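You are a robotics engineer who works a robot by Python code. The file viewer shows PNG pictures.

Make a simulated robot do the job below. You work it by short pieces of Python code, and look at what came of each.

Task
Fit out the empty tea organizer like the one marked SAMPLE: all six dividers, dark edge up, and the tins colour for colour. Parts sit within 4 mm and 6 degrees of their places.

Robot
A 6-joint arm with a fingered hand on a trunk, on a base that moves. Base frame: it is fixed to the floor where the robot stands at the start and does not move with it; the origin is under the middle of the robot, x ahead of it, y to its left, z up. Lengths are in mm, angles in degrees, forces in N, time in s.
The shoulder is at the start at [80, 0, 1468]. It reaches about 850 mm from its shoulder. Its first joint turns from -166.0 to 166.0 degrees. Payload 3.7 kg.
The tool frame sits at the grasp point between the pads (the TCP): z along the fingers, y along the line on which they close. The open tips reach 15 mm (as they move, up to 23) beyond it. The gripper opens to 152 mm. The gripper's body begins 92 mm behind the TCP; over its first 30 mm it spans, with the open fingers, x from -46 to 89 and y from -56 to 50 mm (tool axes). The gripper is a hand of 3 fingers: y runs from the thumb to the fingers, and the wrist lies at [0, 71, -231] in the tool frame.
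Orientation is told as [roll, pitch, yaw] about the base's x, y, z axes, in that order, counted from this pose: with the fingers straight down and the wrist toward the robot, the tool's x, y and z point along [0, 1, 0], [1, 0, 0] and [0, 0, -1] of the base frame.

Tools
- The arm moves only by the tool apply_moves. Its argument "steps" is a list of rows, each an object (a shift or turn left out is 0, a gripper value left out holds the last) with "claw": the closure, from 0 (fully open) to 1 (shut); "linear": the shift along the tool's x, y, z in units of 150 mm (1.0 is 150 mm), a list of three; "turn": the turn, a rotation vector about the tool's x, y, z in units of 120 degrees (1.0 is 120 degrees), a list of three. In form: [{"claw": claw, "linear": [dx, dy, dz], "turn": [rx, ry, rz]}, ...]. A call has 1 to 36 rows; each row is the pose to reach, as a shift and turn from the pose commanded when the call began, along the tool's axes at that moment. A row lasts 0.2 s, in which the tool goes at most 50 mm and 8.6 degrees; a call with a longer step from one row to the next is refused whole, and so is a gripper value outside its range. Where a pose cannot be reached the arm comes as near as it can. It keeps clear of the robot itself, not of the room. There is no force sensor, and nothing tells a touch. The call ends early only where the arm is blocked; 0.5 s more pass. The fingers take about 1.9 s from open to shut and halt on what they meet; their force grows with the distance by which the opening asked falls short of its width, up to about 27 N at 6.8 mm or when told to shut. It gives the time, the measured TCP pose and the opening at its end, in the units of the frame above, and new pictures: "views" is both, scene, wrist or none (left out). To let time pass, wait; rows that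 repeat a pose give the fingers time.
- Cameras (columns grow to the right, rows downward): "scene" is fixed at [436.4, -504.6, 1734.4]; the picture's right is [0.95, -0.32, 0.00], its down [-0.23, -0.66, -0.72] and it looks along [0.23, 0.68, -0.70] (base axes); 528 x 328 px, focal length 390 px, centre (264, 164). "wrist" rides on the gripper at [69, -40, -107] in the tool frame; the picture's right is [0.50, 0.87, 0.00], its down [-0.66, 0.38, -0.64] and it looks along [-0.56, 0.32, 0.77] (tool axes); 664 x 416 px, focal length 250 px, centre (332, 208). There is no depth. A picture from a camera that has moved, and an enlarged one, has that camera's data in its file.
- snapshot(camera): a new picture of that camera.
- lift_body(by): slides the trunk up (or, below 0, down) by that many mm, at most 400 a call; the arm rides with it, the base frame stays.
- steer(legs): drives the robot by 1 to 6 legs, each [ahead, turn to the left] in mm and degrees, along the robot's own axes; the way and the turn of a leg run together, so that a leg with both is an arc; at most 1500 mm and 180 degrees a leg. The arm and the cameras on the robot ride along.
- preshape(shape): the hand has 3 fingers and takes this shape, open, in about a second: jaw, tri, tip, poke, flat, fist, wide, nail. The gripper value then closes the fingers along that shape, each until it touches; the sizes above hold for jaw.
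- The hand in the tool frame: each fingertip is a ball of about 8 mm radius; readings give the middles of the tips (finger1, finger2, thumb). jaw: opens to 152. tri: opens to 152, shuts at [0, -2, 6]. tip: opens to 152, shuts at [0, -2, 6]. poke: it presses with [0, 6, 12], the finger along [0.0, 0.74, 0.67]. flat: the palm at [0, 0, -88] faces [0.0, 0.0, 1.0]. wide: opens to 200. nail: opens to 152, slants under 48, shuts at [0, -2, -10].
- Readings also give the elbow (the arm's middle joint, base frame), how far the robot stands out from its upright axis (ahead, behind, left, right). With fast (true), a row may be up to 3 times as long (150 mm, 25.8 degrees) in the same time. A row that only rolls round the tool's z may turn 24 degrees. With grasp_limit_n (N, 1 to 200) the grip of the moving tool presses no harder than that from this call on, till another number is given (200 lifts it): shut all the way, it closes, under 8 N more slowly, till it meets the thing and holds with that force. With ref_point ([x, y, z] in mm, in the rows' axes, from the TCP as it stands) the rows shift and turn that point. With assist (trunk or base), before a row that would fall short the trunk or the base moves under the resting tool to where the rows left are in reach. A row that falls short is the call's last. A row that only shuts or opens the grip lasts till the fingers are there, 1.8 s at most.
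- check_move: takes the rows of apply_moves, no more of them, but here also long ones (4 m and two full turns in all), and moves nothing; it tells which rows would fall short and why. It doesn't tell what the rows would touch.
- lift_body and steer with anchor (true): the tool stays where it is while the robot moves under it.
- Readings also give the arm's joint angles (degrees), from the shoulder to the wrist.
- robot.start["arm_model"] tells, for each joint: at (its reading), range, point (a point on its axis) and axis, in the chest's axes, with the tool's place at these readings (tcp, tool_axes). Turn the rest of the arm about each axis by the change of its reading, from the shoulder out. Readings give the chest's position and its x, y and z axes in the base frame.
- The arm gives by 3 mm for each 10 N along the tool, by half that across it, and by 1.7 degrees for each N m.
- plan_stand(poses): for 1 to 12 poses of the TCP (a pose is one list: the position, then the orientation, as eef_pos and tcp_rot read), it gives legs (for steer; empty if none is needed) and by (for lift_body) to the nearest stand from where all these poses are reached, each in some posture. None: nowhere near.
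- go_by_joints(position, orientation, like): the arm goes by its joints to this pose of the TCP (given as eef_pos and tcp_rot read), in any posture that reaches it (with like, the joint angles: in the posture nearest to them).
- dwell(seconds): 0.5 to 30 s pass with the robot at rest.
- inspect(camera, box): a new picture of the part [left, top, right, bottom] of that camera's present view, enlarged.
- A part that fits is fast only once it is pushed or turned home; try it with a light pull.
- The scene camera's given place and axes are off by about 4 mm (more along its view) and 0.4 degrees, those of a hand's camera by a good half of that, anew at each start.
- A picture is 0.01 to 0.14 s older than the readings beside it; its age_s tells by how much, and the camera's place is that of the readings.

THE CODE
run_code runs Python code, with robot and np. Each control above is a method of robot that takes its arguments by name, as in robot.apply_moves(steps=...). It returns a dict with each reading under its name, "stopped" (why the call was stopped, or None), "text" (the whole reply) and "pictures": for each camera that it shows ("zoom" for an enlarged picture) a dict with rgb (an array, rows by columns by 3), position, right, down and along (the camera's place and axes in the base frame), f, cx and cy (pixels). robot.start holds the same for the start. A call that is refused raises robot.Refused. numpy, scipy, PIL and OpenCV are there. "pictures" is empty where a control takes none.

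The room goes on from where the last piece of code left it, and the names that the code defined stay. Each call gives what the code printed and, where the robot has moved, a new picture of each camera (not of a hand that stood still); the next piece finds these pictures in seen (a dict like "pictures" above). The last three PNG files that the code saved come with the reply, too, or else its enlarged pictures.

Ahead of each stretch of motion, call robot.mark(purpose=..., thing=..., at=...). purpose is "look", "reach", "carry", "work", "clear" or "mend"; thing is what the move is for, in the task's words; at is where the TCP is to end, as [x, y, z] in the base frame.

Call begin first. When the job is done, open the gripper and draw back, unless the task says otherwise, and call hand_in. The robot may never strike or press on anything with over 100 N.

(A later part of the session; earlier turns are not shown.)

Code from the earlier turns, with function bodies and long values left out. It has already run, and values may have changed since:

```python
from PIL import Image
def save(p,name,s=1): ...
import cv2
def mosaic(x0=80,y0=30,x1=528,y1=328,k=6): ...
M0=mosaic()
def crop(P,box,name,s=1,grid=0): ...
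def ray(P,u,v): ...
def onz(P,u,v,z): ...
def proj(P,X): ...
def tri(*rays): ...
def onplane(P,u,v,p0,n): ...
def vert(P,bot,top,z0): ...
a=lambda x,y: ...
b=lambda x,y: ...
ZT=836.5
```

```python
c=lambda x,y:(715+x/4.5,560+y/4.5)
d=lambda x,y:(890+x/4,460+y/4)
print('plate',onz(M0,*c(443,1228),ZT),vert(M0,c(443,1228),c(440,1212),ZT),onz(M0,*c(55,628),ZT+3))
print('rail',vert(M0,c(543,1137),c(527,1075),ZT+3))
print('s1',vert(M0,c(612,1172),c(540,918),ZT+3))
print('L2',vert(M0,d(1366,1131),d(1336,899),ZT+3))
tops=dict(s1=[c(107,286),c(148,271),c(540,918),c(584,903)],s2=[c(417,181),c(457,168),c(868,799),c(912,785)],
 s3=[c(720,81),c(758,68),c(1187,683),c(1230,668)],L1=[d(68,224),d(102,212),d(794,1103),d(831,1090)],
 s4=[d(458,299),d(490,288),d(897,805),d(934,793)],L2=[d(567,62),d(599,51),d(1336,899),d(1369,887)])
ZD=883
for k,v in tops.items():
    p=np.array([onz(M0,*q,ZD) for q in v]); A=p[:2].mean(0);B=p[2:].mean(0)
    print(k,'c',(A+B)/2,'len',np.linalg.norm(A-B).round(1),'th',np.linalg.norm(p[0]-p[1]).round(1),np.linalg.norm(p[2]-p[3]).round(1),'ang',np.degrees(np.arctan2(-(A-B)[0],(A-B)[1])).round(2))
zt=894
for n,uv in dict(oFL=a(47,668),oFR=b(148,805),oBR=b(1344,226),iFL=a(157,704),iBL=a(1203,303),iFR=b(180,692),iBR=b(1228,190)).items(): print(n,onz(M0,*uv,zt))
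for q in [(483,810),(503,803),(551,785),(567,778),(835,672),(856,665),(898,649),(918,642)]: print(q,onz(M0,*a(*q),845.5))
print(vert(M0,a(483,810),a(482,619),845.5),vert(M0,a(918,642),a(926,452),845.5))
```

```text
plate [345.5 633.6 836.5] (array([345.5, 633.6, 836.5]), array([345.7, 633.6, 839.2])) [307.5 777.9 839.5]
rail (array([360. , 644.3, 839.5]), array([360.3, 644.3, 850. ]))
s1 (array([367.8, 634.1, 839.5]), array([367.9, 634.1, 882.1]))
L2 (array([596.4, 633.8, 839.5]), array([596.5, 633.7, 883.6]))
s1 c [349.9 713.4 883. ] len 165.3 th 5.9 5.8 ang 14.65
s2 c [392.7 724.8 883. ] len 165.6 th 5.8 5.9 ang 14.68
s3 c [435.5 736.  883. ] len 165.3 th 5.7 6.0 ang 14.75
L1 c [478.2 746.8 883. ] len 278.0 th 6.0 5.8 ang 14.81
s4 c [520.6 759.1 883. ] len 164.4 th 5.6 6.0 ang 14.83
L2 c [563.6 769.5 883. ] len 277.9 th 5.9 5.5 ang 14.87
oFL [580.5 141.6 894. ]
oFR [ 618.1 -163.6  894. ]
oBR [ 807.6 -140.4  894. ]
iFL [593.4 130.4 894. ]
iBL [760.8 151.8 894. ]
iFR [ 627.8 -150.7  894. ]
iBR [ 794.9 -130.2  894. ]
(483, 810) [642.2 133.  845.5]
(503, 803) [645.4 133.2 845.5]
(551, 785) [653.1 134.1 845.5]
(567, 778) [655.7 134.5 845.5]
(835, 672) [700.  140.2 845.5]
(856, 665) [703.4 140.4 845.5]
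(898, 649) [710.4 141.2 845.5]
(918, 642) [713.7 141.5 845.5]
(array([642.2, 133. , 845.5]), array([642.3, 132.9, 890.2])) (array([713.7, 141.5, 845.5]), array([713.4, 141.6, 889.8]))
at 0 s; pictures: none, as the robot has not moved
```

```python
from scipy.optimize import least_squares
from scipy import ndimage as ndi
hsv=cv2.cvtColor(M0['rgb'],cv2.COLOR_RGB2HSV).astype(int)
def cmask(hsv,col):
    h,s,v=hsv[...,0],hsv[...,1],hsv[...,2]
    return dict(R=((h<6)|(h>172))&(s>130)&(v>35),P=(h>135)&(h<165)&(s>70),B=(h>100)&(h<125)&(s>70),G=(h>48)&(h<80)&(s>90),Y=(h>18)&(h<28)&(s>170)&(v>70))[col]
g=lambda x,y:(480+x/0.55,180+y/0.55)
seeds=dict(R1=g(228,430),P1=g(353,362),P2=g(375,447),P3=g(431,522),B1=g(468,403),B2=g(565,512),R2=g(816,518),Y1=g(889,466),G1=g(928,368),Y2=g(960,536),G2=g(1055,503),B3=g(983,653),R3=g(1113,610),G3=g(1170,550),Y3=g(1224,660))
def sil(P,x,y,r,h,z0):
    t=np.linspace(0,2*np.pi,90,endpoint=False)
    pts=np.concatenate([np.c_[x+r*np.cos(t),y+r*np.sin(t),np.full(90,z)] for z in (z0,z0+h)])
    return proj(P,pts)
dirs=np.array([[np.cos(t),np.sin(t)] for t in np.linspace(0,2*np.pi,48,endpoint=False)])
TIN={}
for k,(u,v) in seeds.items():
    u=int(u);v=int(v)
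    m=cmask(hsv[v-130:v+130,u-110:u+110],k[0]); m=ndi.binary_closing(m,iterations=4); m=ndi.binary_opening(m,iterations=2)
    lab,n=ndi.label(m); ids,cn=np.unique(lab[90:170,80:140],return_counts=True); cn[ids==0]=0; m=lab==ids[cn.argmax()]
    yy,xx=np.nonzero(m); pts=np.c_[xx+u-110+.5,yy+v-130+.5]; sup=(pts@dirs.T).max(0)+0.3
    p0=onz(M0,u,v,ZT+36)
    f=least_squares(lambda q:(sil(M0,*q,ZT)@dirs.T).max(0)-sup,[p0[0],p0[1],23,72],loss='soft_l1')
    TIN[k]=f.x; print(k,f.x,np.abs(f.fun).max().round(1),'uv',np.array([f.x[0]*.9668+f.x[1]*.2554,-f.x[0]*.2554+f.x[1]*.9668]))
M1=mosaic(0,200,200,328)
crop(M1,(0,1200,1200,1968),'a.png',1,100)
```

```text
R1 [381.5 463.   23.1  72.5] 3.2 uv [487.1 350.2]
P1 [514.9 479.3  27.7 102.6] 17.4 uv [620.2 331.9]
P2 [507.4 393.7  23.8 112.1] 14.7 uv [591.1 251. ]
P3 [537.5 283.3  23.1  72.9] 3.9 uv [592.1 136.6]
B1 [608.7 424.9  22.9  73.1] 3.8 uv [697.  255.3]
B2 [655.2 255.3  23.   73.2] 7.5 uv [698.7  79.5]
R2 [866.  175.   23.1  72.9] 3.8 uv [882. -52.]
Y1 [959.  212.9  22.9  73. ] 2.1 uv [981.5 -39.1]
G1 [1062.2  325.    22.8   73.6] 1.9 uv [1109.9   42.9]
Y2 [977.3 114.2  23.1  72.6] 5.0 uv [ 974.  -139.2]
G2 [1080.2  121.4   22.8   73.5] 4.0 uv [1075.4 -158.5]
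B3 [931.2  -4.   22.9  73.6] 6.0 uv [ 899.3 -241.7]
R3 [1058.1   -1.1   23.3   72.4] 5.4 uv [1022.7 -271.3]
G3 [1141.2   37.6   22.7   70.2] 18.9 uv [1112.9 -255.1]
Y3 [1114.2  -72.4   23.1   72.7] 4.6 uv [1058.7 -354.6]
at 0 s; pictures: a.png
```

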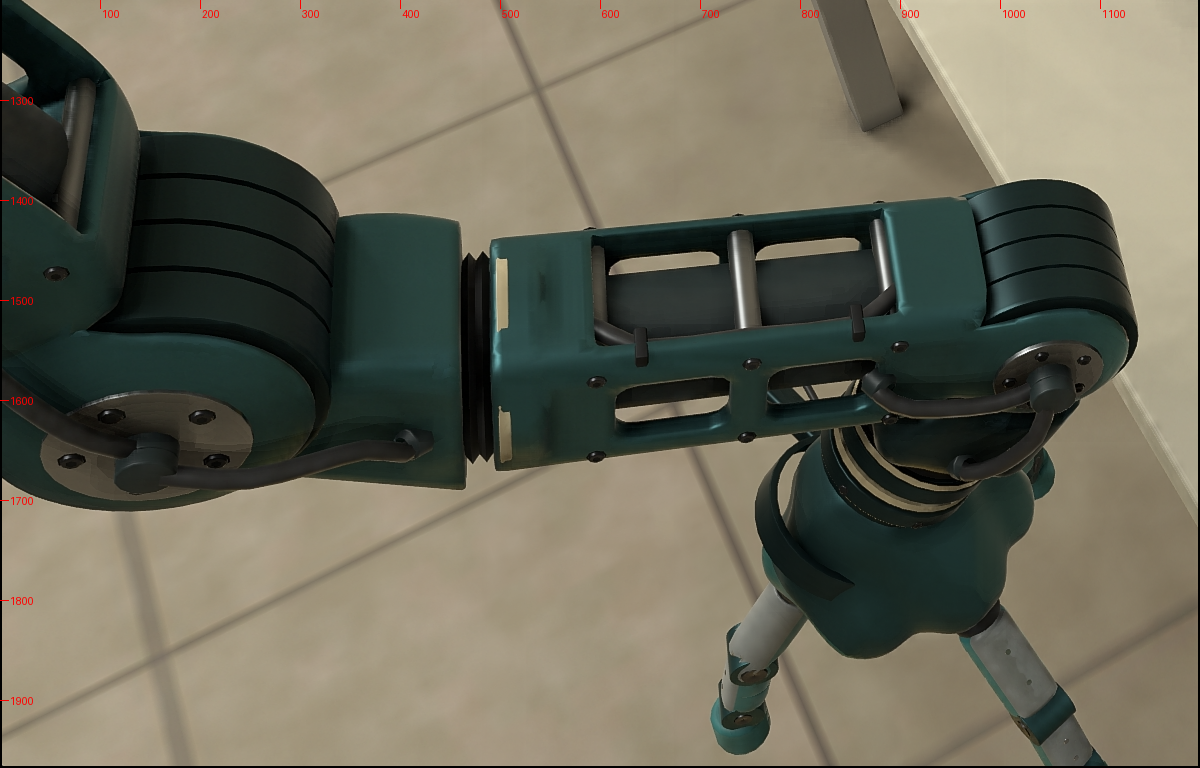

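```python
from scipy.spatial.transform import Rotation as Rot
# refit overlapped tins with fixed size, using free sides only
def fit_tin(P,hsv,u,v,col,z0,sel=None,r=23.0,h=73.0,win=(110,130),guess=None):
    u=int(u);v=int(v)
    p0=onz(P,u,v,z0+36)[:2] if guess is None else np.array(guess)
    for it in range(3):
        hull=cv2.convexHull(sil(P,p0[0],p0[1],r+3,h+6,z0-3).astype(np.float32)).astype(np.int32)
        roi=np.zeros(hsv.shape[:2],np.uint8); cv2.fillConvexPoly(roi,hull,1)
        m=cmask(hsv,col)&(roi>0); m=ndi.binary_opening(m,iterations=2)
        yy,xx=np.nonzero(m); sup=(np.c_[xx+.5,yy+.5]@dirs.T).max(0)+0.3
        s=np.ones(48,bool) if sel is None else sel
        f=least_squares(lambda q:((sil(P,*q,r,h,z0)@dirs.T).max(0)-sup)[s],p0,loss='soft_l1'); p0=f.x
    return p0,np.abs(f.fun).max()
for k,sel in dict(P1=dirs[:,1]<0.3,P2=(dirs[:,1]>-0.4),G3=dirs[:,1]<0.1).items():
    p,e=fit_tin(M0,hsv,*seeds[k],k[0],ZT,sel); TIN[k]=np.r_[p,23,73]; print(k,p,e)
AM=robot.start['arm_model']; Q0=np.array(AM['at']); AX=np.array(AM['axis']); PT=np.array(AM['point']); RG=np.array(AM['range'])
T0=np.array(AM['tcp']); RT0=np.array(AM['tool_axes']).T
JI=[0,1,3,4,5,6]
def fk(q):
    R=np.eye(3);t=np.zeros(3);pts={}
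    for i in JI:
        pts[i]=R@PT[i]+t
        Ri=Rot.from_rotvec(AX[i]*np.radians(q[i]-Q0[i])).as_matrix()
        t=t+R@(PT[i]-Ri@PT[i]); R=R@Ri
    return R@T0+t,R@RT0,pts
RB=np.array([[0,1,0],[1,0,0],[0,0,-1.]]).T
def rpy2R(r): return Rot.from_euler('xyz',r,degrees=True).as_matrix()@RB
def R2rpy(R): return Rot.from_matrix(R@RB.T).as_euler('xyz',degrees=True)
for name,poses in dict(rack=[[350,713,872,0,0,15],[564,770,872,0,0,15]],rackbox=[[350,713,872,0,0,15],[564,770,872,0,0,15],[694,0,880,0,0,7]],far=[[1141,38,900,0,0,0]],far2=[[1141,38,900,0,0,120]],far3=[[1141,38,900,0,0,160],[694,0,900,0,0,160]],far4=[[1141,38,900,0,-20,120],[694,0,900,0,0,120]]).items():
    try: r=robot.plan_stand(poses=poses); print(name,r['text'])
    except Exception as e: print(name,e)
print(onz(robot.start['pictures']['wrist'],230,90,300),onz(robot.start['pictures']['wrist'],300,35,300),onz(robot.start['pictures']['wrist'],130,65,300))
```

```text
P1 [512.9 522.3] 2.5684663376353
P2 [510.  392.7] 1.73469217707202
G3 [1138.2   35.9] 14.367326768016028
rack legs: [[0.0, 56.3], [540.8, 0.0], [0.0, -56.3]]
by: 0.0
rackbox legs: None
by: None
far legs: [[0.0, -21.0], [1044.6, 0.0], [0.0, 51.0]]
by: 0.0
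far2 legs: [[0.0, -18.4], [948.7, 0.0], [0.0, 78.4]]
by: 0.0
far3 legs: None
by: None
far4 legs: None
by: None
[ 169.4 -183.9  300. ] [262.4 -11.7 300. ] [ -28.8 -240.8  300. ]
at 0 s; pictures: scene, wrist
```

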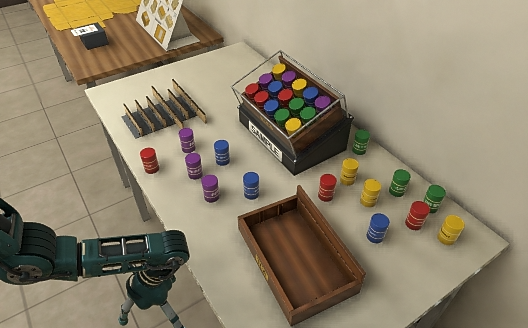

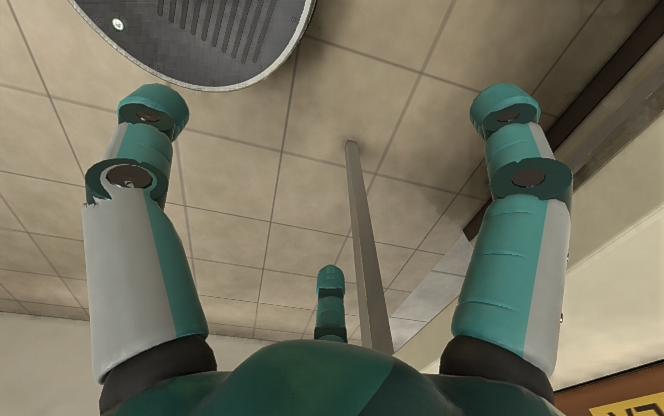

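```python
WT=RT0.T@(PT[5]-T0); A7T=RT0.T@AX[6]; print(WT,A7T*100)
def Rz(a): a=np.radians(a); return np.array([[np.cos(a),-np.sin(a),0],[np.sin(a),np.cos(a),0],[0,0,1]])
def wrap(a): return (a+180)%360-180
E=PT[3]-PT[1]; Fv=PT[5]-PT[3]; L1_=np.hypot(E[0],E[2]); L2_=np.hypot(Fv[0],Fv[2])
a1=np.degrees(np.arctan2(E[0],-E[2])); a2=np.degrees(np.arctan2(Fv[0],-Fv[2]))
def rv(i,ang): return Rot.from_rotvec(AX[i]*np.radians(ang)).as_matrix()
def ik(p,R,st):
    # st=(x,y,heading,chest z)
    C=Rz(st[2]); pl=C.T@(np.asarray(p,float)-np.array([st[0],st[1],st[3]])); Rl=C.T@R
    w=pl+Rl@WT-PT[1]; az=np.degrees(np.arctan2(w[1],w[0])); r=np.hypot(w[0],w[1]); D=np.hypot(r,w[2])
    if D>=L1_+L2_: return None
    g_=np.degrees(np.arctan2(r,-w[2])); al=np.degrees(np.arccos(np.clip((L1_**2+D*D-L2_**2)/(2*L1_*D),-1,1))); be=np.degrees(np.arccos(np.clip((L2_**2+D*D-L1_**2)/(2*L2_*D),-1,1)))
    q=Q0.copy(); q[0]=-az; q[1]=Q0[1]+(g_-al)-a1; q[3]=Q0[3]+(al+be)-(a2-a1)
    R3=rv(0,q[0]-Q0[0])@rv(1,q[1]-Q0[1])@rv(3,q[3]-Q0[3])
    Mx=R3.T@Rl@RT0.T
    a7=Mx@AX[6]; f=AX[4]; c6=np.clip(a7@f,-1,1); q[5]=-np.degrees(np.arccos(c6))
    b7=rv(5,q[5]-Q0[5])@AX[6]; p1=b7-f*(b7@f); p2=a7-f*(a7@f)
    q[4]=np.degrees(np.arctan2(np.cross(p1,p2)@f,p1@p2))
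    R7=(rv(4,q[4])@rv(5,q[5]-Q0[5])).T@Mx
    q[6]=wrap(np.degrees(Rot.from_matrix(R7).as_rotvec()@AX[6])+Q0[6])
    return q
def margin(q):
    if q is None: return -99
    m=np.minimum(q-RG[:,0],RG[:,1]-q); m[3]=min(m[3],q[3]-25); m[5]=min(m[5],-q[5]-8)
    return m[JI].min()
print(ik([330.4,-.2,798.6],rpy2R([0,0,0]),(0,0,0,1468.2)))
q=ik([400,200,900],rpy2R([0,0,120]),(0,0,0,1468.2)); print(q,fk(q)[0],R2rpy(fk(q)[1]))
for x in range(700,1200,50):
    r=robot.plan_stand(poses=[[x,150,950,0,0,150]]); L=r['legs']
    if L:
        X=np.zeros(2);h=0
        for s,t in L: X+=s*np.array([np.cos(np.radians(h)),np.sin(np.radians(h))]);h+=t
        print(x,X,h,r['by'],'u',X@[.9668,.2554])
    else: print(x,L,r['by'])
# sample case
print('case',[onz(M0,*g(*q),ZT) for q in [(708,481),(879,396),(527,301)]])
```

```text
[   0.1   70.7 -230.6] [ -0.  -64.3  76.6]
[   0.     7.4    0.    66.7   -0.  -114.2   -0. ]
[ -42.5   15.1    0.    78.8  -39.7 -101.   -82.8] [ 400.   200.  -568.2] [ -0.  -0. 120.]
700 [150.   0.] 0.0 -100.0 u 145.02
750 [149.9  75.1] 0.0 -200.0 u 164.14911805517113
800 [225.1  74.9] 0.0 -100.0 u 236.72324984474167
850 [300.   0.] 0.0 -100.0 u 290.04
900 [375. 150.] 0.0 0.0 u 400.87375607744804
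950 [375.   74.9] 0.0 -100.0 u 381.67454785960746
1000 [375. 150.] 0.0 -300.0 u 400.87375607744804
1050 [449.9  75.3] 15.0 -200.0 u 454.23563843059424
1100 [450.1 149.7] 14.999999999999998 -300.0 u 473.3467006802739
1150 [450.1 149.7] 14.999999999999998 -300.0 u 473.3467006802739
case [array([808.4, 284.5, 836.5]), array([1022.2,  341. ,  836.5]), array([721.3, 611.4, 836.5])]
at 0 s; pictures: scene, wrist
```

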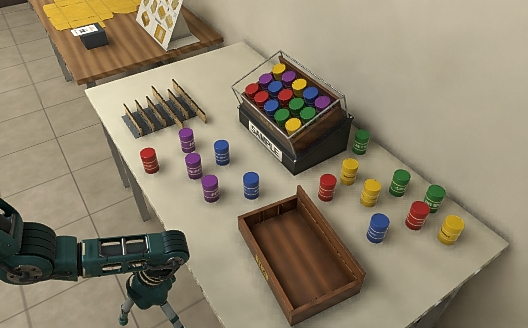

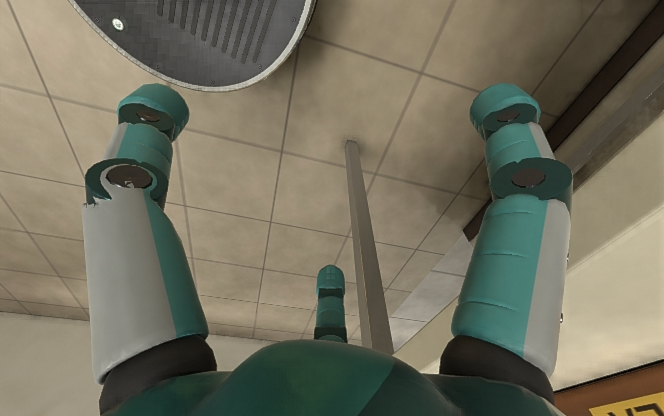

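```python
U=np.array([.9668,.2554,0]);V=np.array([-.2554,.9668,0])
uv=lambda p:np.array([p[0]*U[0]+p[1]*U[1],p[0]*V[0]+p[1]*V[1]]+list(p[2:]))
xy=lambda u,v,*z:np.array(list((u*U+v*V)[:2])+list(z))
e=lambda x,y:(1340+x/1.3,260+y/1.3)
print('base back top',[uv(p) for p in vert(M0,e(959,834),e(1003,607),ZT)])
print('base front top',[uv(p) for p in vert(M0,e(553,1034),e(558,945),ZT)])
for n,q,v in [('plate BR',(1020,575),62),('plate FR',(562,935),62),('frame BR top',(947,405),76),('frame FR top',(508,742),76),('frame BR bot',(973,580),76),('frame FR bot',(568,897),76),('frame FL top',(60,333),399),('frame BL top',(443,52),399)]:
    print(n,uv(onplane(M0,*e(*q),xy(0,v,0),V)))
print('table',uv(onz(M0,508,540,ZT)),uv(onz(M0,3058,1462,ZT)),uv(onz(M0,1440,250,ZT)),uv(onz(M0,*g(478,980),ZT)))
print('legs',uv(onz(M0,865,1332,0)),uv(onz(M0,903,1316,0)),uv(onz(robot.start['pictures']['wrist'],351,141,0)))
for i,bx in enumerate([[70,75,210,230],[450,75,590,230],[285,255,375,350]]):
    z=robot.inspect(camera='wrist',box=bx)['pictures']['zoom']
    Rt=rpy2R(robot.start['tcp_rot']); im=z['rgb'].copy()
    for t in robot.start['fingertips']:
        X=np.array(robot.start['eef_pos'])+Rt@np.array(t)
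        sp=np.random.randn(3000,3);sp/=np.linalg.norm(sp,axis=1)[:,None]
        h=cv2.convexHull(proj(z,X+8*sp).astype(np.float32)).astype(np.int32); cv2.polylines(im,[h],True,(255,0,0),1)
    Image.fromarray(im).save('abc'[i]+'.png')
```

```text
base back top [array([1074.2,   67.8,  836.5]), array([1073.9,   68.1,  961.9])]
base front top [array([853. ,  68.6, 836.5]), array([852.4,  69.1, 887.4])]
plate BR [1073.1   62.   982.6]
plate FR [848.1  62.  901.1]
frame BR top [1029.1   76.  1073. ]
frame FR top [ 826.7   76.  1000.8]
frame BR bot [1061.9   76.   975.9]
frame FR bot [861.4  76.  903.6]
frame FL top [ 823.2  399.  1004.4]
frame BL top [1023.3  399.  1077.4]
table [431.8 934.5 836.5] [1188.1 -462.   836.5] [1176.6  940.4  836.5] [ 429.4 -231.   836.5]
legs [472.4 866.1  -0. ] [508.5 864.2   0. ] [ 479.1 -395.4    0. ]
at 0 s; pictures: a.png, b.png, c.png
```

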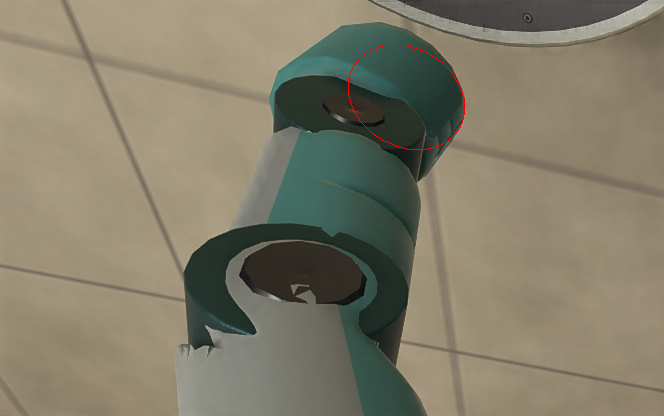

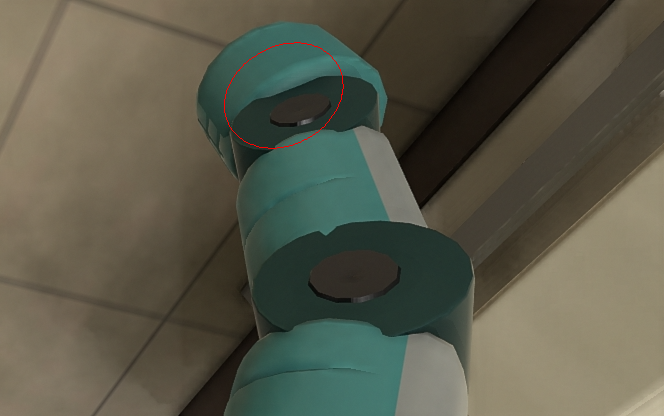

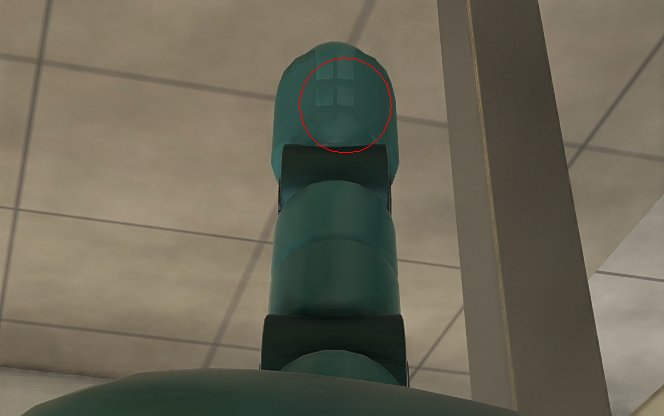

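```python
TH=14.8
BC=np.array([694.2,0.3]); BA=7.05
def boxp(bx,by,z,BCc=None,BAa=None):
    c_=BC if BCc is None else BCc; a_=BA if BAa is None else BAa
    return np.r_[c_,0]+Rz(a_)@np.array([bx,by,z])
DIV=dict(s1=(349.9,713.4),s2=(392.7,724.8),s3=(435.5,736.0),L1=(478.2,746.8),s4=(520.6,759.1),L2=(563.6,769.5))
def stand(u,v,z,h=TH): p=xy(u,v); return (p[0],p[1],h,z)
def mg(p,yaw,st,rp=(0,0)): return margin(ik(p,rpy2R([rp[0],rp[1],yaw]),st))
res=[]
for u0 in range(200,460,25):
  for v0 in range(50,325,25):
    for zc in range(1250,1480,25):
        st=stand(u0,v0,zc)
        ms=min([mg([*DIV[k],z],194.8,st) for k in('s1','s4') for z in(878,980)]+[mg(boxp(0,y,z),97,st) for y in(-87,87) for z in (885,980)])
        mlm=min([mg([*DIV[k],z],14.8,st) for k in('L1','L2') for z in(878,980)]+[mg(boxp(x,0,z),187,st) for x in(-29,29) for z in (885,980)])
        mlp=min([mg([*DIV[k],z],194.8,st) for k in('L1','L2') for z in(878,980)]+[mg(boxp(x,0,z),7,st) for x in(-29,29) for z in (885,980)])
        res.append((min(ms,max(mlm,mlp)),u0,v0,zc,ms,mlm,mlp))
res=np.array(res)
print(res[np.argsort(-res[:,0])[:12]])
m2=np.minimum(res[:,4],res[:,6]); print(res[np.argsort(-m2)[:8]])
```

```text
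[[  -5.3  450.   225.  1475.     2.4   -5.8   -5.3]
 [  -6.   450.   250.  1450.    -3.1  -13.2   -6. ]
 [  -6.   450.   150.  1400.    -1.1   -6.   -25.5]
 [  -6.   450.   175.  1425.    -0.3   -6.   -19.3]
 [  -6.2  450.   200.  1450.     0.8   -6.2  -12.6]
 [  -8.5  450.   125.  1350.    -4.2   -8.5  -33.7]
 [  -8.5  450.   200.  1475.     4.5  -99.    -8.5]
 [  -8.7  425.   250.  1475.     2.9   -8.7  -99. ]
 [  -9.   400.   250.  1475.     4.7   -9.   -99. ]
 [  -9.1  425.   200.  1475.     6.4  -99.    -9.1]
 [  -9.1  450.   150.  1375.    -4.2   -9.1  -28.5]
 [  -9.2  450.   225.  1450.    -1.2   -9.8   -9.2]]
[[  -5.3  450.   225.  1475.     2.4   -5.8   -5.3]
 [  -6.   450.   250.  1450.    -3.1  -13.2   -6. ]
 [  -8.5  450.   200.  1475.     4.5  -99.    -8.5]
 [  -9.1  425.   200.  1475.     6.4  -99.    -9.1]
 [  -9.2  450.   225.  1450.    -1.2   -9.8   -9.2]
 [  -9.5  400.   200.  1475.     8.5  -99.    -9.5]
 [  -9.6  450.   250.  1425.    -6.6  -16.8   -9.6]
 [  -9.3  425.   225.  1450.     0.8   -9.3   -9.9]]
at 0 s; pictures: none, as the robot has not moved
```

```python
for dz in (300,400,500,600):
    print('shoulder-TCP dz',dz)
    print('     ',' '.join('%4d'%p for p in range(0,181,15)))
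    for r in range(100,700,50):
        print('%4d '%r,' '.join('%4d'%round(mg([80+r,0,1400-dz],p,(0,0,0,1400))) for p in range(0,181,15)))
st=stand(400,200,1475)
for p,y in [([*DIV['s1'],878],194.8),([*DIV['s4'],878],194.8),([*DIV['s4'],980],194.8),(boxp(0,-87,885),97),(boxp(0,87,980),97),(boxp(29,0,885),7),(boxp(29,0,980),7),(boxp(29,0,885),187),([*DIV['L2'],878],14.8),([*DIV['L2'],878],194.8)]: print(np.array(p),y,ik(p,rpy2R([0,0,y]),st))
```

```text
shoulder-TCP dz 300
         0   15   30   45   60   75   90  105  120  135  150  165  180
 100   -31  -31  -30  -29  -28  -26  -25  -27  -31  -35  -40  -47  -55
 150   -37  -37  -36  -34  -31  -29  -27  -26  -25  -26  -30  -32  -33
 200   -44  -43  -41  -37  -34  -31  -27  -25  -23  -23  -23  -24  -24
 250   -50  -48  -45  -40  -35  -31  -27  -23  -20  -19  -18  -18  -18
 300   -56  -54  -48  -42  -36  -30  -25  -20  -17  -14  -13  -12  -12
 350   -63  -57  -49  -42  -34  -28  -22  -17  -12   -9   -7   -6   -8
 400   -59  -55  -47  -39  -32  -25  -18  -12   -8   -4   -1    0   -8
 450   -50  -47  -42  -35  -28  -20  -14   -8   -2    2    5    2   -8
 500   -37  -36  -33  -27  -21  -14   -8   -2    4    8   12    3   -8
 550   -99  -99  -99   -9   -9   -5    0    6   11   16   17    5   -8
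 600   -99  -99  -99  -99  -99  -99  -99   16   21   26   21    6   -8
 650   -99  -99  -99  -99  -99  -99  -99  -99  -99   -5   13    9   -8
shoulder-TCP dz 400
         0   15   30   45   60   75   90  105  120  135  150  165  180
 100   -63  -59  -53  -48  -42  -35  -29  -22  -13  -15  -16  -17  -17
 150   -63  -58  -52  -45  -38  -31  -24  -16   -8  -10  -12  -13  -14
 200   -62  -57  -50  -43  -36  -28  -21  -13   -5   -4   -6   -8   -8
 250   -59  -55  -48  -41  -33  -26  -18  -10   -3    4    1    0   -8
 300   -55  -52  -45  -38  -30  -23  -15   -8   -1    6   10    5   -8
 350   -49  -47  -42  -35  -27  -19  -12   -4    3    9   14    5   -8
 400   -43  -41  -36  -30  -23  -15   -8    0    6   13   17    5   -8
 450   -34  -33  -29  -24  -17  -10   -3    4   11   17   19    6   -8
 500   -19  -19  -17  -14   -9   -4    3   10   17   23   21    7   -8
 550   -99  -99  -99  -99  -99    9   12   18   24   30   23    8   -8
 600   -99  -99  -99  -99  -99  -99  -99  -99   14   25   27   10   -8
 650   -99  -99  -99  -99  -99  -99  -99  -99  -99  -99  -99   -5   -8
shoulder-TCP dz 500
         0   15   30   45   60   75   90  105  120  135  150  165  180
 100   -36  -35  -33  -29  -24  -18  -11   -3    6    6    5    5   -8
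 150   -38  -37  -34  -29  -23  -15   -7    2   11    9    8    7   -8
 200   -39  -37  -34  -28  -21  -13   -5    4   14   14   12   11   -8
 250   -37  -36  -32  -26  -19  -12   -3    6   16   20   18   12   -8
 300   -35  -33  -29  -24  -17   -9   -1    8   17   26   25   10   -8
 350   -30  -29  -25  -20  -13   -6    2   11   19   28   26   10   -8
 400   -24  -23  -20  -15   -9   -2    6   14   22   30   26   10   -8
 450   -12  -12  -10   -7   -2    4   11   19   26   34   27   10   -8
 500   -99  -99  -99  -99    3   13   18   25   32   39   28   11   -8
 550   -99  -99  -99  -99  -99  -99  -99    6   20   29   31   12   -8
 600   -99  -99  -99  -99  -99  -99  -99  -99  -99  -99    1   10   -8
 650   -99  -99  -99  -99  -99  -99  -99  -99  -99  -99  -99  -99  -99
shoulder-TCP dz 600
         0   15   30   45   60   75   90  105  120  135  150  165  180
 100   -14  -14  -12   -9   -5    1    7   14   22   28   25   23   -8
 150   -16  -16  -13   -9   -4    2   10   19   29   31   30   29   -8
 200   -17  -16  -13   -9   -3    4   12   21   32   35   34   22   -8
 250   -16  -15  -12   -8   -2    5   13   23   33   41   39   18   -8
 300   -13  -12   -9   -5    1    7   16   25   34   44   37   16   -8
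 350    -7   -7   -5   -1    4   11   19   27   36   46   36   15   -8
 400     4    4    5    7   11   16   23   31   40   48   35   15   -8
 450   -99  -99  -99  -99  -99    6   19   28   35   40   37   16   -8
 500   -99  -99  -99  -99  -99  -99  -99  -99   10   20   26   18   -8
 550   -99  -99  -99  -99  -99  -99  -99  -99  -99  -99  -99  -99   -8
 600   -99  -99  -99  -99  -99  -99  -99  -99  -99  -99  -99  -99  -99
 650   -99  -99  -99  -99  -99  -99  -99  -99  -99  -99  -99  -99  -99
[349.9 713.4 878. ] 194.8 [-94.3  18.8   0.   66.9 -39.9 -89.5 -83.9]
[520.6 759.1 878. ] 194.8 [ -69.9   24.3    0.    58.1  -39.6  -71.3 -100.6]
[520.6 759.1 980. ] 194.8 [ -69.9   22.9    0.    82.6  -37.1  -89.6 -115.2]
[704.9 -86.  885. ] 97 [  64.3   26.     0.    56.7  -27.1  -51.  -135.2]
[683.5  86.6 980. ] 97 [  46.1    3.     0.   111.   -30.3  -87.  -134.1]
[723.    3.9 885. ] 7 [ 53.4  43.3   0.   23.6 -27.5 -96.5 -41.4]
[723.    3.9 980. ] 7 [  53.4   34.5    0.    62.4  -33.  -122.6  -57.3]
[723.    3.9 885. ] 187 [ 68.   18.3   0.   69.2  36.6 -69.4 112.1]
[563.6 769.5 878. ] 14.8 None
[563.6 769.5 878. ] 194.8 [ -64.5   28.2    0.    51.3  -39.5  -65.7 -103.1]
at 0 s; pictures: none, as the robot has not moved
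```

```python
CUR=dict(p=np.array(robot.start['eef_pos']),R=rpy2R(robot.start['tcp_rot']))
def rows_for(poses,p0=None,R0=None):
    p0=CUR['p'] if p0 is None else p0; R0=CUR['R'] if R0 is None else R0
    out=[]
    for ps in poses:
        p,R=ps[0],ps[1]
        row=dict(linear=(R0.T@(np.asarray(p)-p0)/150).tolist(),turn=(Rot.from_matrix(R0.T@R).as_rotvec(degrees=True)/120).tolist())
        if len(ps)>2 and ps[2] is not None: row['claw']=float(ps[2])
        out.append(row)
    return out
st0=(0,0,0,1468.2)
for r,z,y in [(250,960,130),(170,960,130),(120,960,130),(120,1000,140),(60,960,140)]:
    ps=[([330,0,820],rpy2R([0,0,70])),([330,0,880],rpy2R([0,0,y])),([80+r,0,z],rpy2R([0,0,y]))]
    res=robot.check_move(steps=rows_for(ps))
    print(r,z,y,ik(ps[-1][0],ps[-1][1],st0),'\n',res['text'])
print(res.keys())
```

```text
250 960 130 [ -14.8  -13.4    0.   124.7  -35.6  -91.4 -122.5] 
 every row is in reach
fingertips at the last pose, as now bent (base frame): [[246.0, -15.0, 954.0], [358.0, 79.0, 954.0], [383.0, -65.0, 954.0]]
170 960 130 [ -23.5  -27.2    0.   134.   -38.1  -92.6 -113.2] 
 would fall short: row 3 (row 3: the arm would meet the robot's body; short by 52.0 mm and 0.0 degrees; no clear posture reaches the last pose from here; it does with the base 100.0 mm ahead and 0.0 to the left; it does with the tool turned by [-15.0, 1.0, 0.0] degrees about the base axes; with assist the robot looks for a place from which the rows are in reach)
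fingertips at the last pose, as now bent (base frame): [[166.0, -15.0, 954.0], [278.0, 79.0, 954.0], [303.0, -65.0, 954.0]]
120 960 130 [ -36.   -35.8    0.   137.7  -40.2  -96.6 -100.7] 
 would fall short: row 3 (row 3: the arm would meet the robot's body; short by 103.0 mm and 0.0 degrees; no clear posture reaches the last pose from here; it does with the base 100.0 mm ahead and 0.0 to the left; it does with the tool turned by [10.0, -11.0, 0.0] degrees about the base axes; with assist the robot looks for a place from which the rows are in reach)
fingertips at the last pose, as now bent (base frame): [[116.0, -15.0, 954.0], [228.0, 79.0, 954.0], [253.0, -65.0, 953.0]]
120 1000 140 [ -34.6  -37.1    0.   146.9  -38.5  -95.7 -114.3] 
 would fall short: row 3 (row 3: the arm would meet the robot's body; short by 134.0 mm and 0.0 degrees; no clear posture reaches the last pose from here; it does with the base -100.0 mm ahead and 0.0 to the left; it does with the tool turned by [1.0, -15.0, 0.0] degrees about the base axes; with assist the robot looks for a place from which the rows are in reach)
fingertips at the last pose, as now bent (base frame): [[120.0, -29.0, 993.0], [214.0, 83.0, 994.0], [264.0, -54.0, 994.0]]
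60 960 140 [ -82.7  -45.3    0.   140.2  -36.4 -114.3  -66.9] 
 would fall short: row 3 (row 3: the arm would meet the robot's body; short by 173.0 mm and 0.0 degrees; another posture of the arm reaches the last pose; with assist the robot looks for a place from which the rows are in reach)
fingertips at the last pose, as now bent (base frame): [[60.0, -29.0, 953.0], [154.0, 83.0, 954.0], [204.0, -54.0, 953.0]]
dict_keys(['stopped', 'text', 'would fall short', 'fingertips at the last pose, as now bent (base frame)', 'pictures'])
at 0 s; pictures: scene, wrist
```

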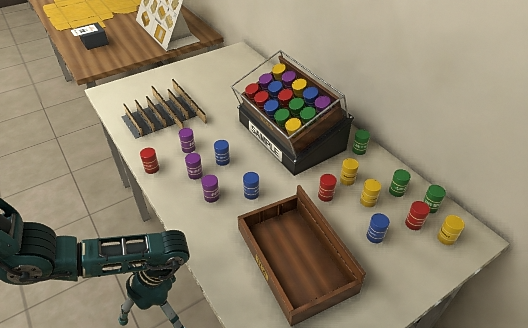

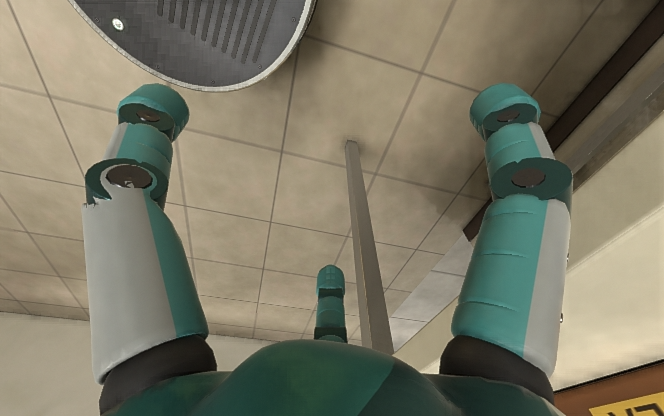

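```python
def Ry_t(l): return Rot.from_rotvec([0,np.radians(l),0]).as_matrix()
def RL(yaw,l=0): return rpy2R([0,0,yaw])@Ry_t(l)   # lean about tool y: fingers toward +tool x for l>0
def mg2(p,R,st): return margin(ik(p,R,st))
print(RL(194.8,-15)[:,2]*100)
for lean in (0,-5,-10,-15,-20):
  res=[]
  for u0 in range(300,385,20):
    for v0 in range(100,300,20):
      for zc in range(1320,1481,20):
        st=stand(u0,v0,min(zc,1479))
        ms=min([mg2([*DIV[k],z],RL(194.8),st) for k in('s1','s4') for z in(872,950)]+[mg2(boxp(0,y,z),RL(97),st) for y in(-87,87) for z in (880,950)])
        mlp=min([mg2([*DIV[k],z],RL(194.8,lean),st) for k in('L1','L2') for z in(870,950)]+[mg2(boxp(x,0,z),RL(7,lean),st) for x in(-29,29) for z in (876,945)])
        res.append((min(ms,mlp),u0,v0,zc,ms,mlp))
  res=np.array(res); print(lean); print(res[np.argsort(-res[:,0])[:3]]); print(res[np.argsort(-res[:,5])[:2]])
```

```text
[ -6.6  25.  -96.6]
0
[[  -8.8  380.   180.  1460.    14.1   -8.8]
 [  -9.6  380.   200.  1440.     9.5   -9.6]
 [ -10.1  380.   220.  1420.     5.2  -10.1]]
[[  -8.8  380.   180.  1460.    14.1   -8.8]
 [  -9.6  380.   200.  1440.     9.5   -9.6]]
-5
[[  -4.6  380.   180.  1480.    17.    -4.6]
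 [  -5.4  380.   200.  1460.    12.6   -5.4]
 [  -6.   380.   220.  1440.     8.2   -6. ]]
[[  -4.6  380.   180.  1480.    17.    -4.6]
 [  -5.4  380.   200.  1460.    12.6   -5.4]]
-10
[[  -1.   380.   200.  1480.    15.6   -1. ]
 [  -1.7  380.   220.  1460.    11.2   -1.7]
 [  -2.3  380.   240.  1440.     7.    -2.3]]
[[  -1.   380.   200.  1480.    15.6   -1. ]
 [  -1.7  380.   220.  1460.    11.2   -1.7]]
-15
[[   0.3  380.   200.  1480.    15.6    0.3]
 [  -0.4  380.   220.  1460.    11.2   -0.4]
 [  -1.   380.   240.  1440.     7.    -1. ]]
[[   0.3  380.   200.  1480.    15.6    0.3]
 [  -0.4  380.   220.  1460.    11.2   -0.4]]
-20
[[   3.6  380.   240.  1460.    10.1    3.6]
 [   3.2  380.   220.  1480.    14.2    3.2]
 [   3.1  380.   260.  1440.     6.1    3.1]]
[[   3.6  380.   240.  1460.    10.1    3.6]
 [   3.2  380.   220.  1480.    14.2    3.2]]
at 0 s; pictures: none, as the robot has not moved
```

```python
for lean in (0,10,15,20,25):
  res=[]
  for u0 in range(340,405,20):
    for v0 in range(140,360,20):
      for zc in range(1380,1481,20):
        st=stand(u0,v0,min(zc,1479))
        ms=min([mg2([*DIV[k],z],RL(194.8),st) for k in('s1','s4') for z in(872,950)]+[mg2(boxp(0,y,z),RL(97),st) for y in(-87,87) for z in (880,950)])
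        m1=min([mg2([*DIV[k],z],RL(14.8,lean),st) for k in('L1','L2') for z in(870,925)]); m2=min([mg2(boxp(x,0,z),RL(187,lean),st) for x in(-29,29) for z in (876,945)])
        res.append((min(ms,m1,m2),u0,v0,zc,ms,m1,m2))
  res=np.array(res); print(lean); print(res[np.argsort(-res[:,0])[:3]])
```

```text
0
[[  -3.6  400.   260.  1460.     2.5   -3.6   24.7]
 [  -4.6  400.   240.  1440.     5.1   -4.6   24.7]
 [  -5.3  400.   220.  1420.     3.4   -5.3   20.4]]
10
[[   4.8  400.   240.  1480.     7.1    4.8   37.5]
 [   3.9  400.   220.  1460.     9.4    3.9   33.5]
 [   3.   400.   200.  1440.     7.8    3.    29.5]]
15
[[   6.4  400.   240.  1480.     7.1    6.4   41.6]
 [   5.6  400.   220.  1460.     9.4    5.6   37.7]
 [   5.3  400.   180.  1440.     9.4    5.3   33.7]]
20
[[  10.2  400.   220.  1480.    12.4   10.2   42.2]
 [   9.6  400.   200.  1460.    10.8    9.6   41.5]
 [   9.1  400.   180.  1440.     9.4    9.1   34.3]]
25
[[  11.3  400.   220.  1480.    12.4   11.3   36.9]
 [  10.8  400.   200.  1460.    10.8   10.8   39.9]
 [   9.4  400.   180.  1440.     9.4   10.2   32.9]]
at 0 s; pictures: none, as the robot has not moved
```

```python
for u0,v0 in [(400,260),(400,280),(420,260),(420,280),(420,300),(430,270)]:
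    st=stand(u0,v0,1468)
    print(u0,v0,'pick',[round(mg2([*DIV[k],z],RL(14.8),st)) for k in('L1','L2') for z in(878,905,930)],'place',[round(mg2(boxp(x,0,z),RL(187),st)) for x in(-29,29) for z in (884,960)],
      'short',[(zc,[round(mg2([*DIV[k],z],RL(194.8),stand(u0,v0,zc))) for k in('s1','s4') for z in(878,950)],[round(mg2(boxp(0,y,z),RL(97),stand(u0,v0,zc))) for y in(-87,87) for z in (884,960)]) for zc in (1420,)])
from scipy.interpolate import PchipInterpolator
def RW(w): return rpy2R([0,0,w[3]])@Ry_t(w[4])@Rot.from_rotvec([np.radians(w[5]),0,0]).as_matrix()
def W_of(p,R,yaw_near):
    a_=Rot.from_matrix(RB.T@R).as_euler('ZYX',degrees=True)
    return np.r_[p,yaw_near+wrap(-a_[0]-yaw_near),a_[1],a_[2]]
STATE={}
def upd(r):
    STATE['r']=r; CUR['p']=np.array(r['eef_pos'],float); CUR['R']=rpy2R(r['tcp_rot'])
    CUR['w']=W_of(CUR['p'],CUR['R'],CUR['w'][3] if 'w' in CUR else 0)
    cp=r['chest position']; ca=r['chest axes'][0]
    CUR['st']=(cp[0],cp[1],r['robot x, y, heading'][2],cp[2])
upd(robot.start); CUR['claw']=0.0
print(CUR['w'])
def plan(wps,vmax=42,wmax=7.6,vend=6,vstart=10,acc=12,slow=None):
    # wps: [x,y,z,yaw,lean,roll,claw] ; None claw holds
    P_=[np.r_[CUR['w'],CUR['claw']]]
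    for w in wps:
        w=list(w)+[0,0,None][len(w)-4:]
        if w[6] is None: w[6]=P_[-1][6]
        P_.append(np.array(w,float))
    P_=np.array(P_); D=np.diff(P_,axis=0)
    s=np.r_[0,np.cumsum(np.maximum(np.maximum(np.linalg.norm(D[:,:3],axis=1),np.linalg.norm(D[:,3:6],axis=1)*vmax/wmax),1e-3))]
    F=PchipInterpolator(s,P_); ss=np.linspace(0,s[-1],1500); Q=F(ss); dQ=np.diff(Q,axis=0)
    ds=np.maximum(np.maximum(np.linalg.norm(dQ[:,:3],axis=1),np.linalg.norm(dQ[:,3:6],axis=1)*vmax/wmax),1e-6)
    L=np.r_[0,np.cumsum(ds)]; Lm=(L[1:]+L[:-1])/2
    rem=L[-1]-Lm
    if slow is not None: rem=np.maximum(rem-slow,0)
    v=np.minimum(vmax,np.minimum(np.sqrt(vstart**2+2*acc*Lm),np.sqrt(vend**2+2*acc*rem)))
    t=np.r_[0,np.cumsum(ds/v)]; n=max(1,int(np.ceil(t[-1])))
    return F(np.interp(np.arange(1,n+1)*t[-1]/n,t,ss))
def review(Q,st=None,show=False):
    st=CUR['st'] if st is None else st
    qs=[ik(w[:3],RW(w),st) for w in Q]; m=[margin(q) for q in qs]
    if show:
        for w,q,mm in zip(Q,qs,m): print(uv(w[:3]),w[3:6],q,round(mm,1))
    print('rows',len(Q),'min margin',round(min(m),1),'at',int(np.argmin(m)),'min j2',round(min(q[1] for q in qs if q is not None),1))
    return min(m)
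def poses(Q): return [(w[:3],RW(w),float(np.clip(w[6],0,1))) for w in Q]
def check(Q):
    if len(Q)>36: Q=Q[np.linspace(0,len(Q)-1,36).round().astype(int)]
    r=robot.check_move(steps=rows_for(poses(Q))); t=r['text'].split('\n')[0]; print('check:',t[:400]); return t.startswith('every')
def status(r):
    print('t',r['clock'],'pos',r['eef_pos'],'rot',r['tcp_rot'],'w',r['gripper_width'],'q',r['joint angles'],'chest',r['chest position'],'stopped',r['stopped'])
def run(Q,views=None,**kw):
    nch=int(np.ceil(len(Q)/36)); r=None
    for C in np.array_split(Q,nch):
        k=dict(kw)
        if views: k['views']=views
        r=robot.apply_moves(steps=rows_for(poses(C)),**k); CUR['w']=C[-1][:6].copy(); CUR['claw']=float(C[-1][6]); upd(r); status(r)
        err=np.linalg.norm(CUR['p']-C[-1][:3])
        if r['stopped'] or err>8: print('!!',err,r['text']); break
    return r
Q=plan([[305,140,850,-5,10,0,0.4],[330,330,945,0,14,0,0.78]]); review(Q,show=True); check(Q)
```

```text
400 260 pick [7, 1, -3, 11, 5, -1] place [35, 28, 25, 35] short [(1420, [12, 1, 31, 19], [24, 24, 38, 26])]
400 280 pick [4, -1, -5, 8, 1, -4] place [26, 30, 14, 37] short [(1420, [11, 0, 31, 19], [12, 24, 36, 28])]
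420 260 pick [7, 2, -3, 10, 3, -2] place [36, 26, 28, 33] short [(1420, [10, -1, 29, 17], [28, 21, 35, 27])]
420 280 pick [5, 0, -5, 6, 0, -5] place [28, 28, 18, 34] short [(1420, [9, -2, 29, 17], [18, 22, 34, 27])]
420 300 pick [2, -3, -7, 3, -3, -7] place [18, 30, 1, 33] short [(1420, [8, -3, 29, 17], [0, 22, 33, 26])]
430 270 pick [6, 1, -3, 7, 1, -4] place [33, 26, 24, 32] short [(1420, [9, -3, 28, 16], [25, 20, 33, 26])]
[330.4  -0.2 798.6   0.   -0.1   0. ]
[319.  -70.9 802.8] [-0.8  1.1  0. ] [  -1.4    6.4    0.    69.1    2.6 -115.4    2.2] -0.4
[318.7 -47.7 810.2] [-2.   3.1  0. ] [  -3.8    4.8    0.    72.8    7.  -117.1    5.7] -2.1
[319.7 -15.1 821.4] [-3.4  5.8  0. ] [  -7.5    3.     0.    77.4   13.1 -118.6   11.3] -3.6
[323.3  20.9 834.9] [-4.6  8.2  0. ] [ -12.3    1.9    0.    81.4   19.7 -119.4   18.2] -4.4
[330.3  56.  849.4] [-5. 10.  0.] [ -17.6    2.2    0.    84.1   25.2 -119.4   25.1] -4.4
[339.8  90.2 864.7] [-4.9 11.1  0. ] [ -22.9    3.6    0.    85.5   29.7 -119.2   31.7] -4.2
[350.5 123.5 880.9] [-4.5 12.1  0. ] [ -27.8    6.     0.    86.    33.3 -118.8   37.4] -3.8
[362.7 156.  897.9] [-3.8 13.   0. ] [ -32.1    9.1    0.    85.4   36.1 -118.4   42.1] -3.4
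[376.5 187.1 915.4] [-2.7 13.6  0. ] [ -35.7   13.2    0.    83.5   38.  -118.3   45.7] -3.3
[389.2 211.2 929.9] [-1.5 13.9  0. ] [ -38.3   17.1    0.    80.8   39.  -118.3   47.7] -3.3
[398.4 226.9 939.9] [-0.6 14.   0. ] [ -39.7   20.1    0.    78.4   39.4 -118.3   48.5] -3.3
[403.3 234.8 945. ] [ 0. 14.  0.] [ -40.4   21.7    0.    77.    39.4 -118.3   48.7] -3.3
rows 12 min margin -4.4 at 4 min j2 1.9
check: would fall short: row 2, 3, 4, 5, 6, 7, 8, 9, 10, 11, 12 (row 2: joint 5 at its end (1 is at the shoulder); short by 23.0 mm and 2.0 degrees; no clear posture reaches the last pose from here; it does with the base 200.0 mm ahead and 0.0 to the left; it does with the tool turned by [15.0, 0.0, 0.0] degrees about the base axes; with assist the robot looks for a place from which the rows are in reach
at 0 s; pictures: scene, wrist
```

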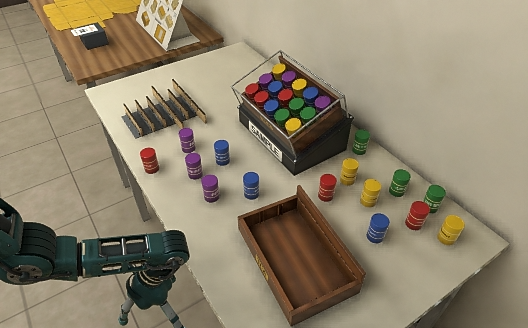

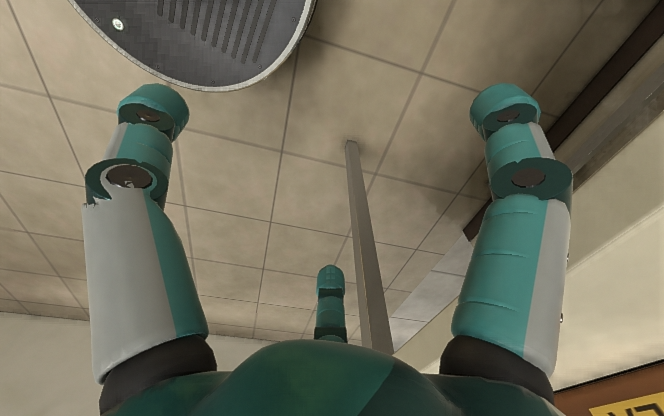

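```python
for u0,v0 in [(400,240),(400,255),(410,255)]:
  for lean in (8,12):
    st=stand(u0,v0,1468)
    print(u0,v0,lean,'pick',[round(mg2([*DIV[k],z],RL(14.8,lean),st)) for k in('L1','L2') for z in(874,905,935)],'place',[round(mg2(boxp(x,0,z),RL(187,lean),st)) for x in(-29,29) for z in (880,960)],
     'short',[(zc,[round(mg2([*DIV[k],z],RL(194.8),stand(u0,v0,zc))) for k in('s1','s4') for z in(874,950)],[round(mg2(boxp(0,y,z),RL(97),stand(u0,v0,zc))) for y in(-87,87) for z in (880,960)]) for zc in (1440,)])
Q=plan([[325,130,860,-8,10,-12,0.4],[335,345,955,0,14,-8,0.78]]); review(Q,show=True); check(Q)
```

```text
400 240 8 pick [12, 6, 1, 13, 8, 1] place [46, 32, 41, 37] short [(1440, [17, 5, 36, 23], [26, 25, 42, 28])]
400 240 12 pick [13, 7, 2, 15, 8, 2] place [49, 34, 45, 40] short [(1440, [17, 5, 36, 23], [26, 25, 42, 28])]
400 255 8 pick [10, 4, -1, 13, 5, -1] place [45, 32, 36, 38] short [(1440, [16, 4, 35, 22], [18, 25, 40, 30])]
400 255 12 pick [11, 5, 0, 13, 6, 0] place [48, 35, 40, 41] short [(1440, [16, 4, 35, 22], [18, 25, 40, 30])]
410 255 8 pick [10, 4, -1, 12, 5, -1] place [45, 31, 38, 37] short [(1440, [15, 3, 34, 21], [20, 24, 39, 30])]
410 255 12 pick [11, 6, 1, 12, 5, 0] place [49, 34, 42, 40] short [(1440, [15, 3, 34, 21], [20, 24, 39, 30])]
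[321.8 -71.5 805. ] [-1.3  1.2 -1.8] [  -1.2    5.3    0.    71.5    2.9 -114.9    2.6] 0.1
[326.3 -48.9 816. ] [-3.4  3.5 -4.8] [  -3.6    1.9    0.    78.8    7.7 -115.2    7.2] -0.2
[333.  -17.  831.5] [-5.9  6.4 -8.6] [  -7.9   -1.8    0.    86.9   13.8 -114.1   14.6] 0.9
[341.1  18.  848.3] [ -7.6   8.9 -11.3] [ -13.8   -4.     0.    92.9   19.1 -112.3   22.9] 2.7
[350.1  52.9 864.8] [ -8.   10.3 -12. ] [ -20.1   -3.5    0.    95.8   23.  -112.    30.6] 3.0
[359.7  87.7 881.2] [ -7.8  11.4 -12. ] [ -26.    -1.5    0.    97.1   26.1 -112.    37.5] 3.0
[369.9 122.5 897.5] [ -7.3  12.3 -11.8] [ -31.3    1.4    0.    97.2   28.5 -112.1   43.4] 2.9
[380.6 157.1 913.5] [ -6.2  13.1 -11.3] [ -35.9    5.1    0.    95.9   30.5 -112.4   48. ] 2.6
[391.9 191.5 929.4] [ -4.5  13.6 -10.5] [ -39.6    9.8    0.    93.1   32.3 -113.1   51. ] 1.9
[401.7 219.7 942.2] [-2.6 13.9 -9.4] [ -42.2   14.4    0.    89.3   33.6 -113.9   52.3] 1.1
[408.5 238.5 950.7] [-0.9 14.  -8.5] [ -43.7   17.9    0.    85.8   34.4 -114.5   52.5] 0.5
[412. 248. 955.] [ 0. 14. -8.] [ -44.4   19.8    0.    83.7   34.8 -114.8   52.3] 0.2
rows 12 min margin -0.2 at 1 min j2 -4.0
check: every row is in reach
at 0 s; pictures: scene, wrist
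```

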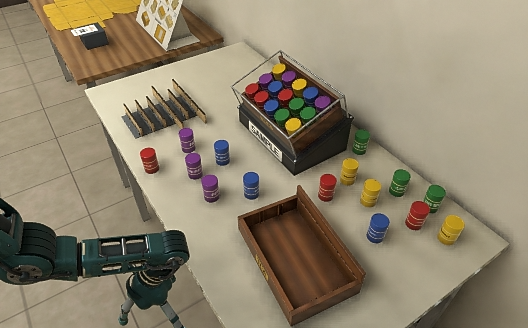

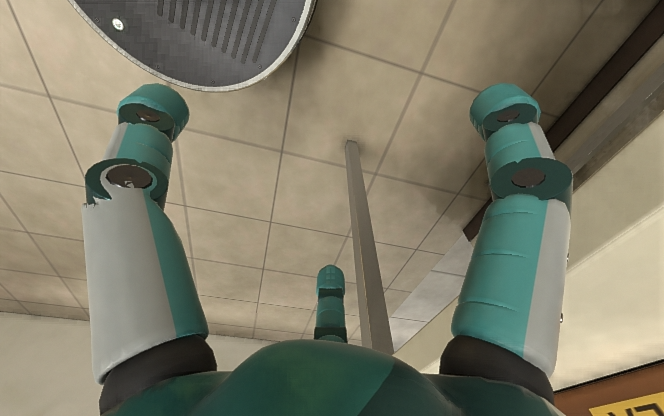

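```python
def arcs_end(legs,x=0,y=0,h=0):
    for s,t in legs:
        tr=np.radians(t); ch=s*(np.sinc(tr/2/np.pi)); a_=np.radians(h)+tr/2
        x+=ch*np.cos(a_);y+=ch*np.sin(a_);h+=t
    return np.array([x,y,h])
tg=np.r_[xy(400,240),14.8]
f=least_squares(lambda q:arcs_end([[q[0],q[1]],[q[0],q[2]]])-tg,[250,80,-65]); legs=[[f.x[0],f.x[1]],[f.x[0],f.x[2]]]; print(legs)
Q=plan([[322,130,862,-9,10,-14,0.4],[338,358,955,-3,14,-11,0.78]]); review(Q)
if check(Q):
    robot.mark(purpose='reach',thing='long divider',at=[563,770,955])
    r=run(Q); print(r['fingertips'])
    r=robot.steer(legs=legs); upd(r); print(r['text'])
```

```text
[[np.float64(252.24602329320507), np.float64(84.01313624331179)], [np.float64(252.24602329320507), np.float64(-69.2131362433118)]]
rows 12 min margin 0.1 at 1 min j2 -5.9
check: every row is in reach
t 2.9 pos [336.5, 357.9, 956.5] rot [14.3, -10.5, -5.7] w 33.7 q [-46.9, 19.4, 0.0, 85.1, 33.0, -111.1, 56.7] chest [-0.0, -0.9, 1468.2] stopped None
[[14.7, 9.0, 3.1], [-15.1, 9.0, 3.2], [0.2, -20.6, 4.6]]
clock: 10.3
eef_pos: [566.2, 761.3, 957.3]
tcp_rot: [14.3, -10.5, 8.5]
gripper_width: 33.0
shape: jaw
fingertips: [[22.0, 10.8, 6.8], [-22.4, 12.1, 6.7], [-0.6, -24.7, 6.6]]
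joint angles: [-46.9, 19.4, 0.0, 85.0, 33.0, -110.9, 56.6]
elbow: [473.0, 476.3, 1159.0]
trunk travel left (down, up): [-829.0, 11.0]
robot x, y, heading: [326.8, 332.5, 14.1]
stands out: [421.0, 268.0, 426.0, 304.0]
chest position: [327.3, 331.3, 1467.9]
chest axes: [[0.9695, 0.2452, -0.0004], [-0.2452, 0.9695, 0.0], [0.0004, 0.0001, 1.0]]
cut short: leg 1
at 10 s; pictures: scene, wrist
```

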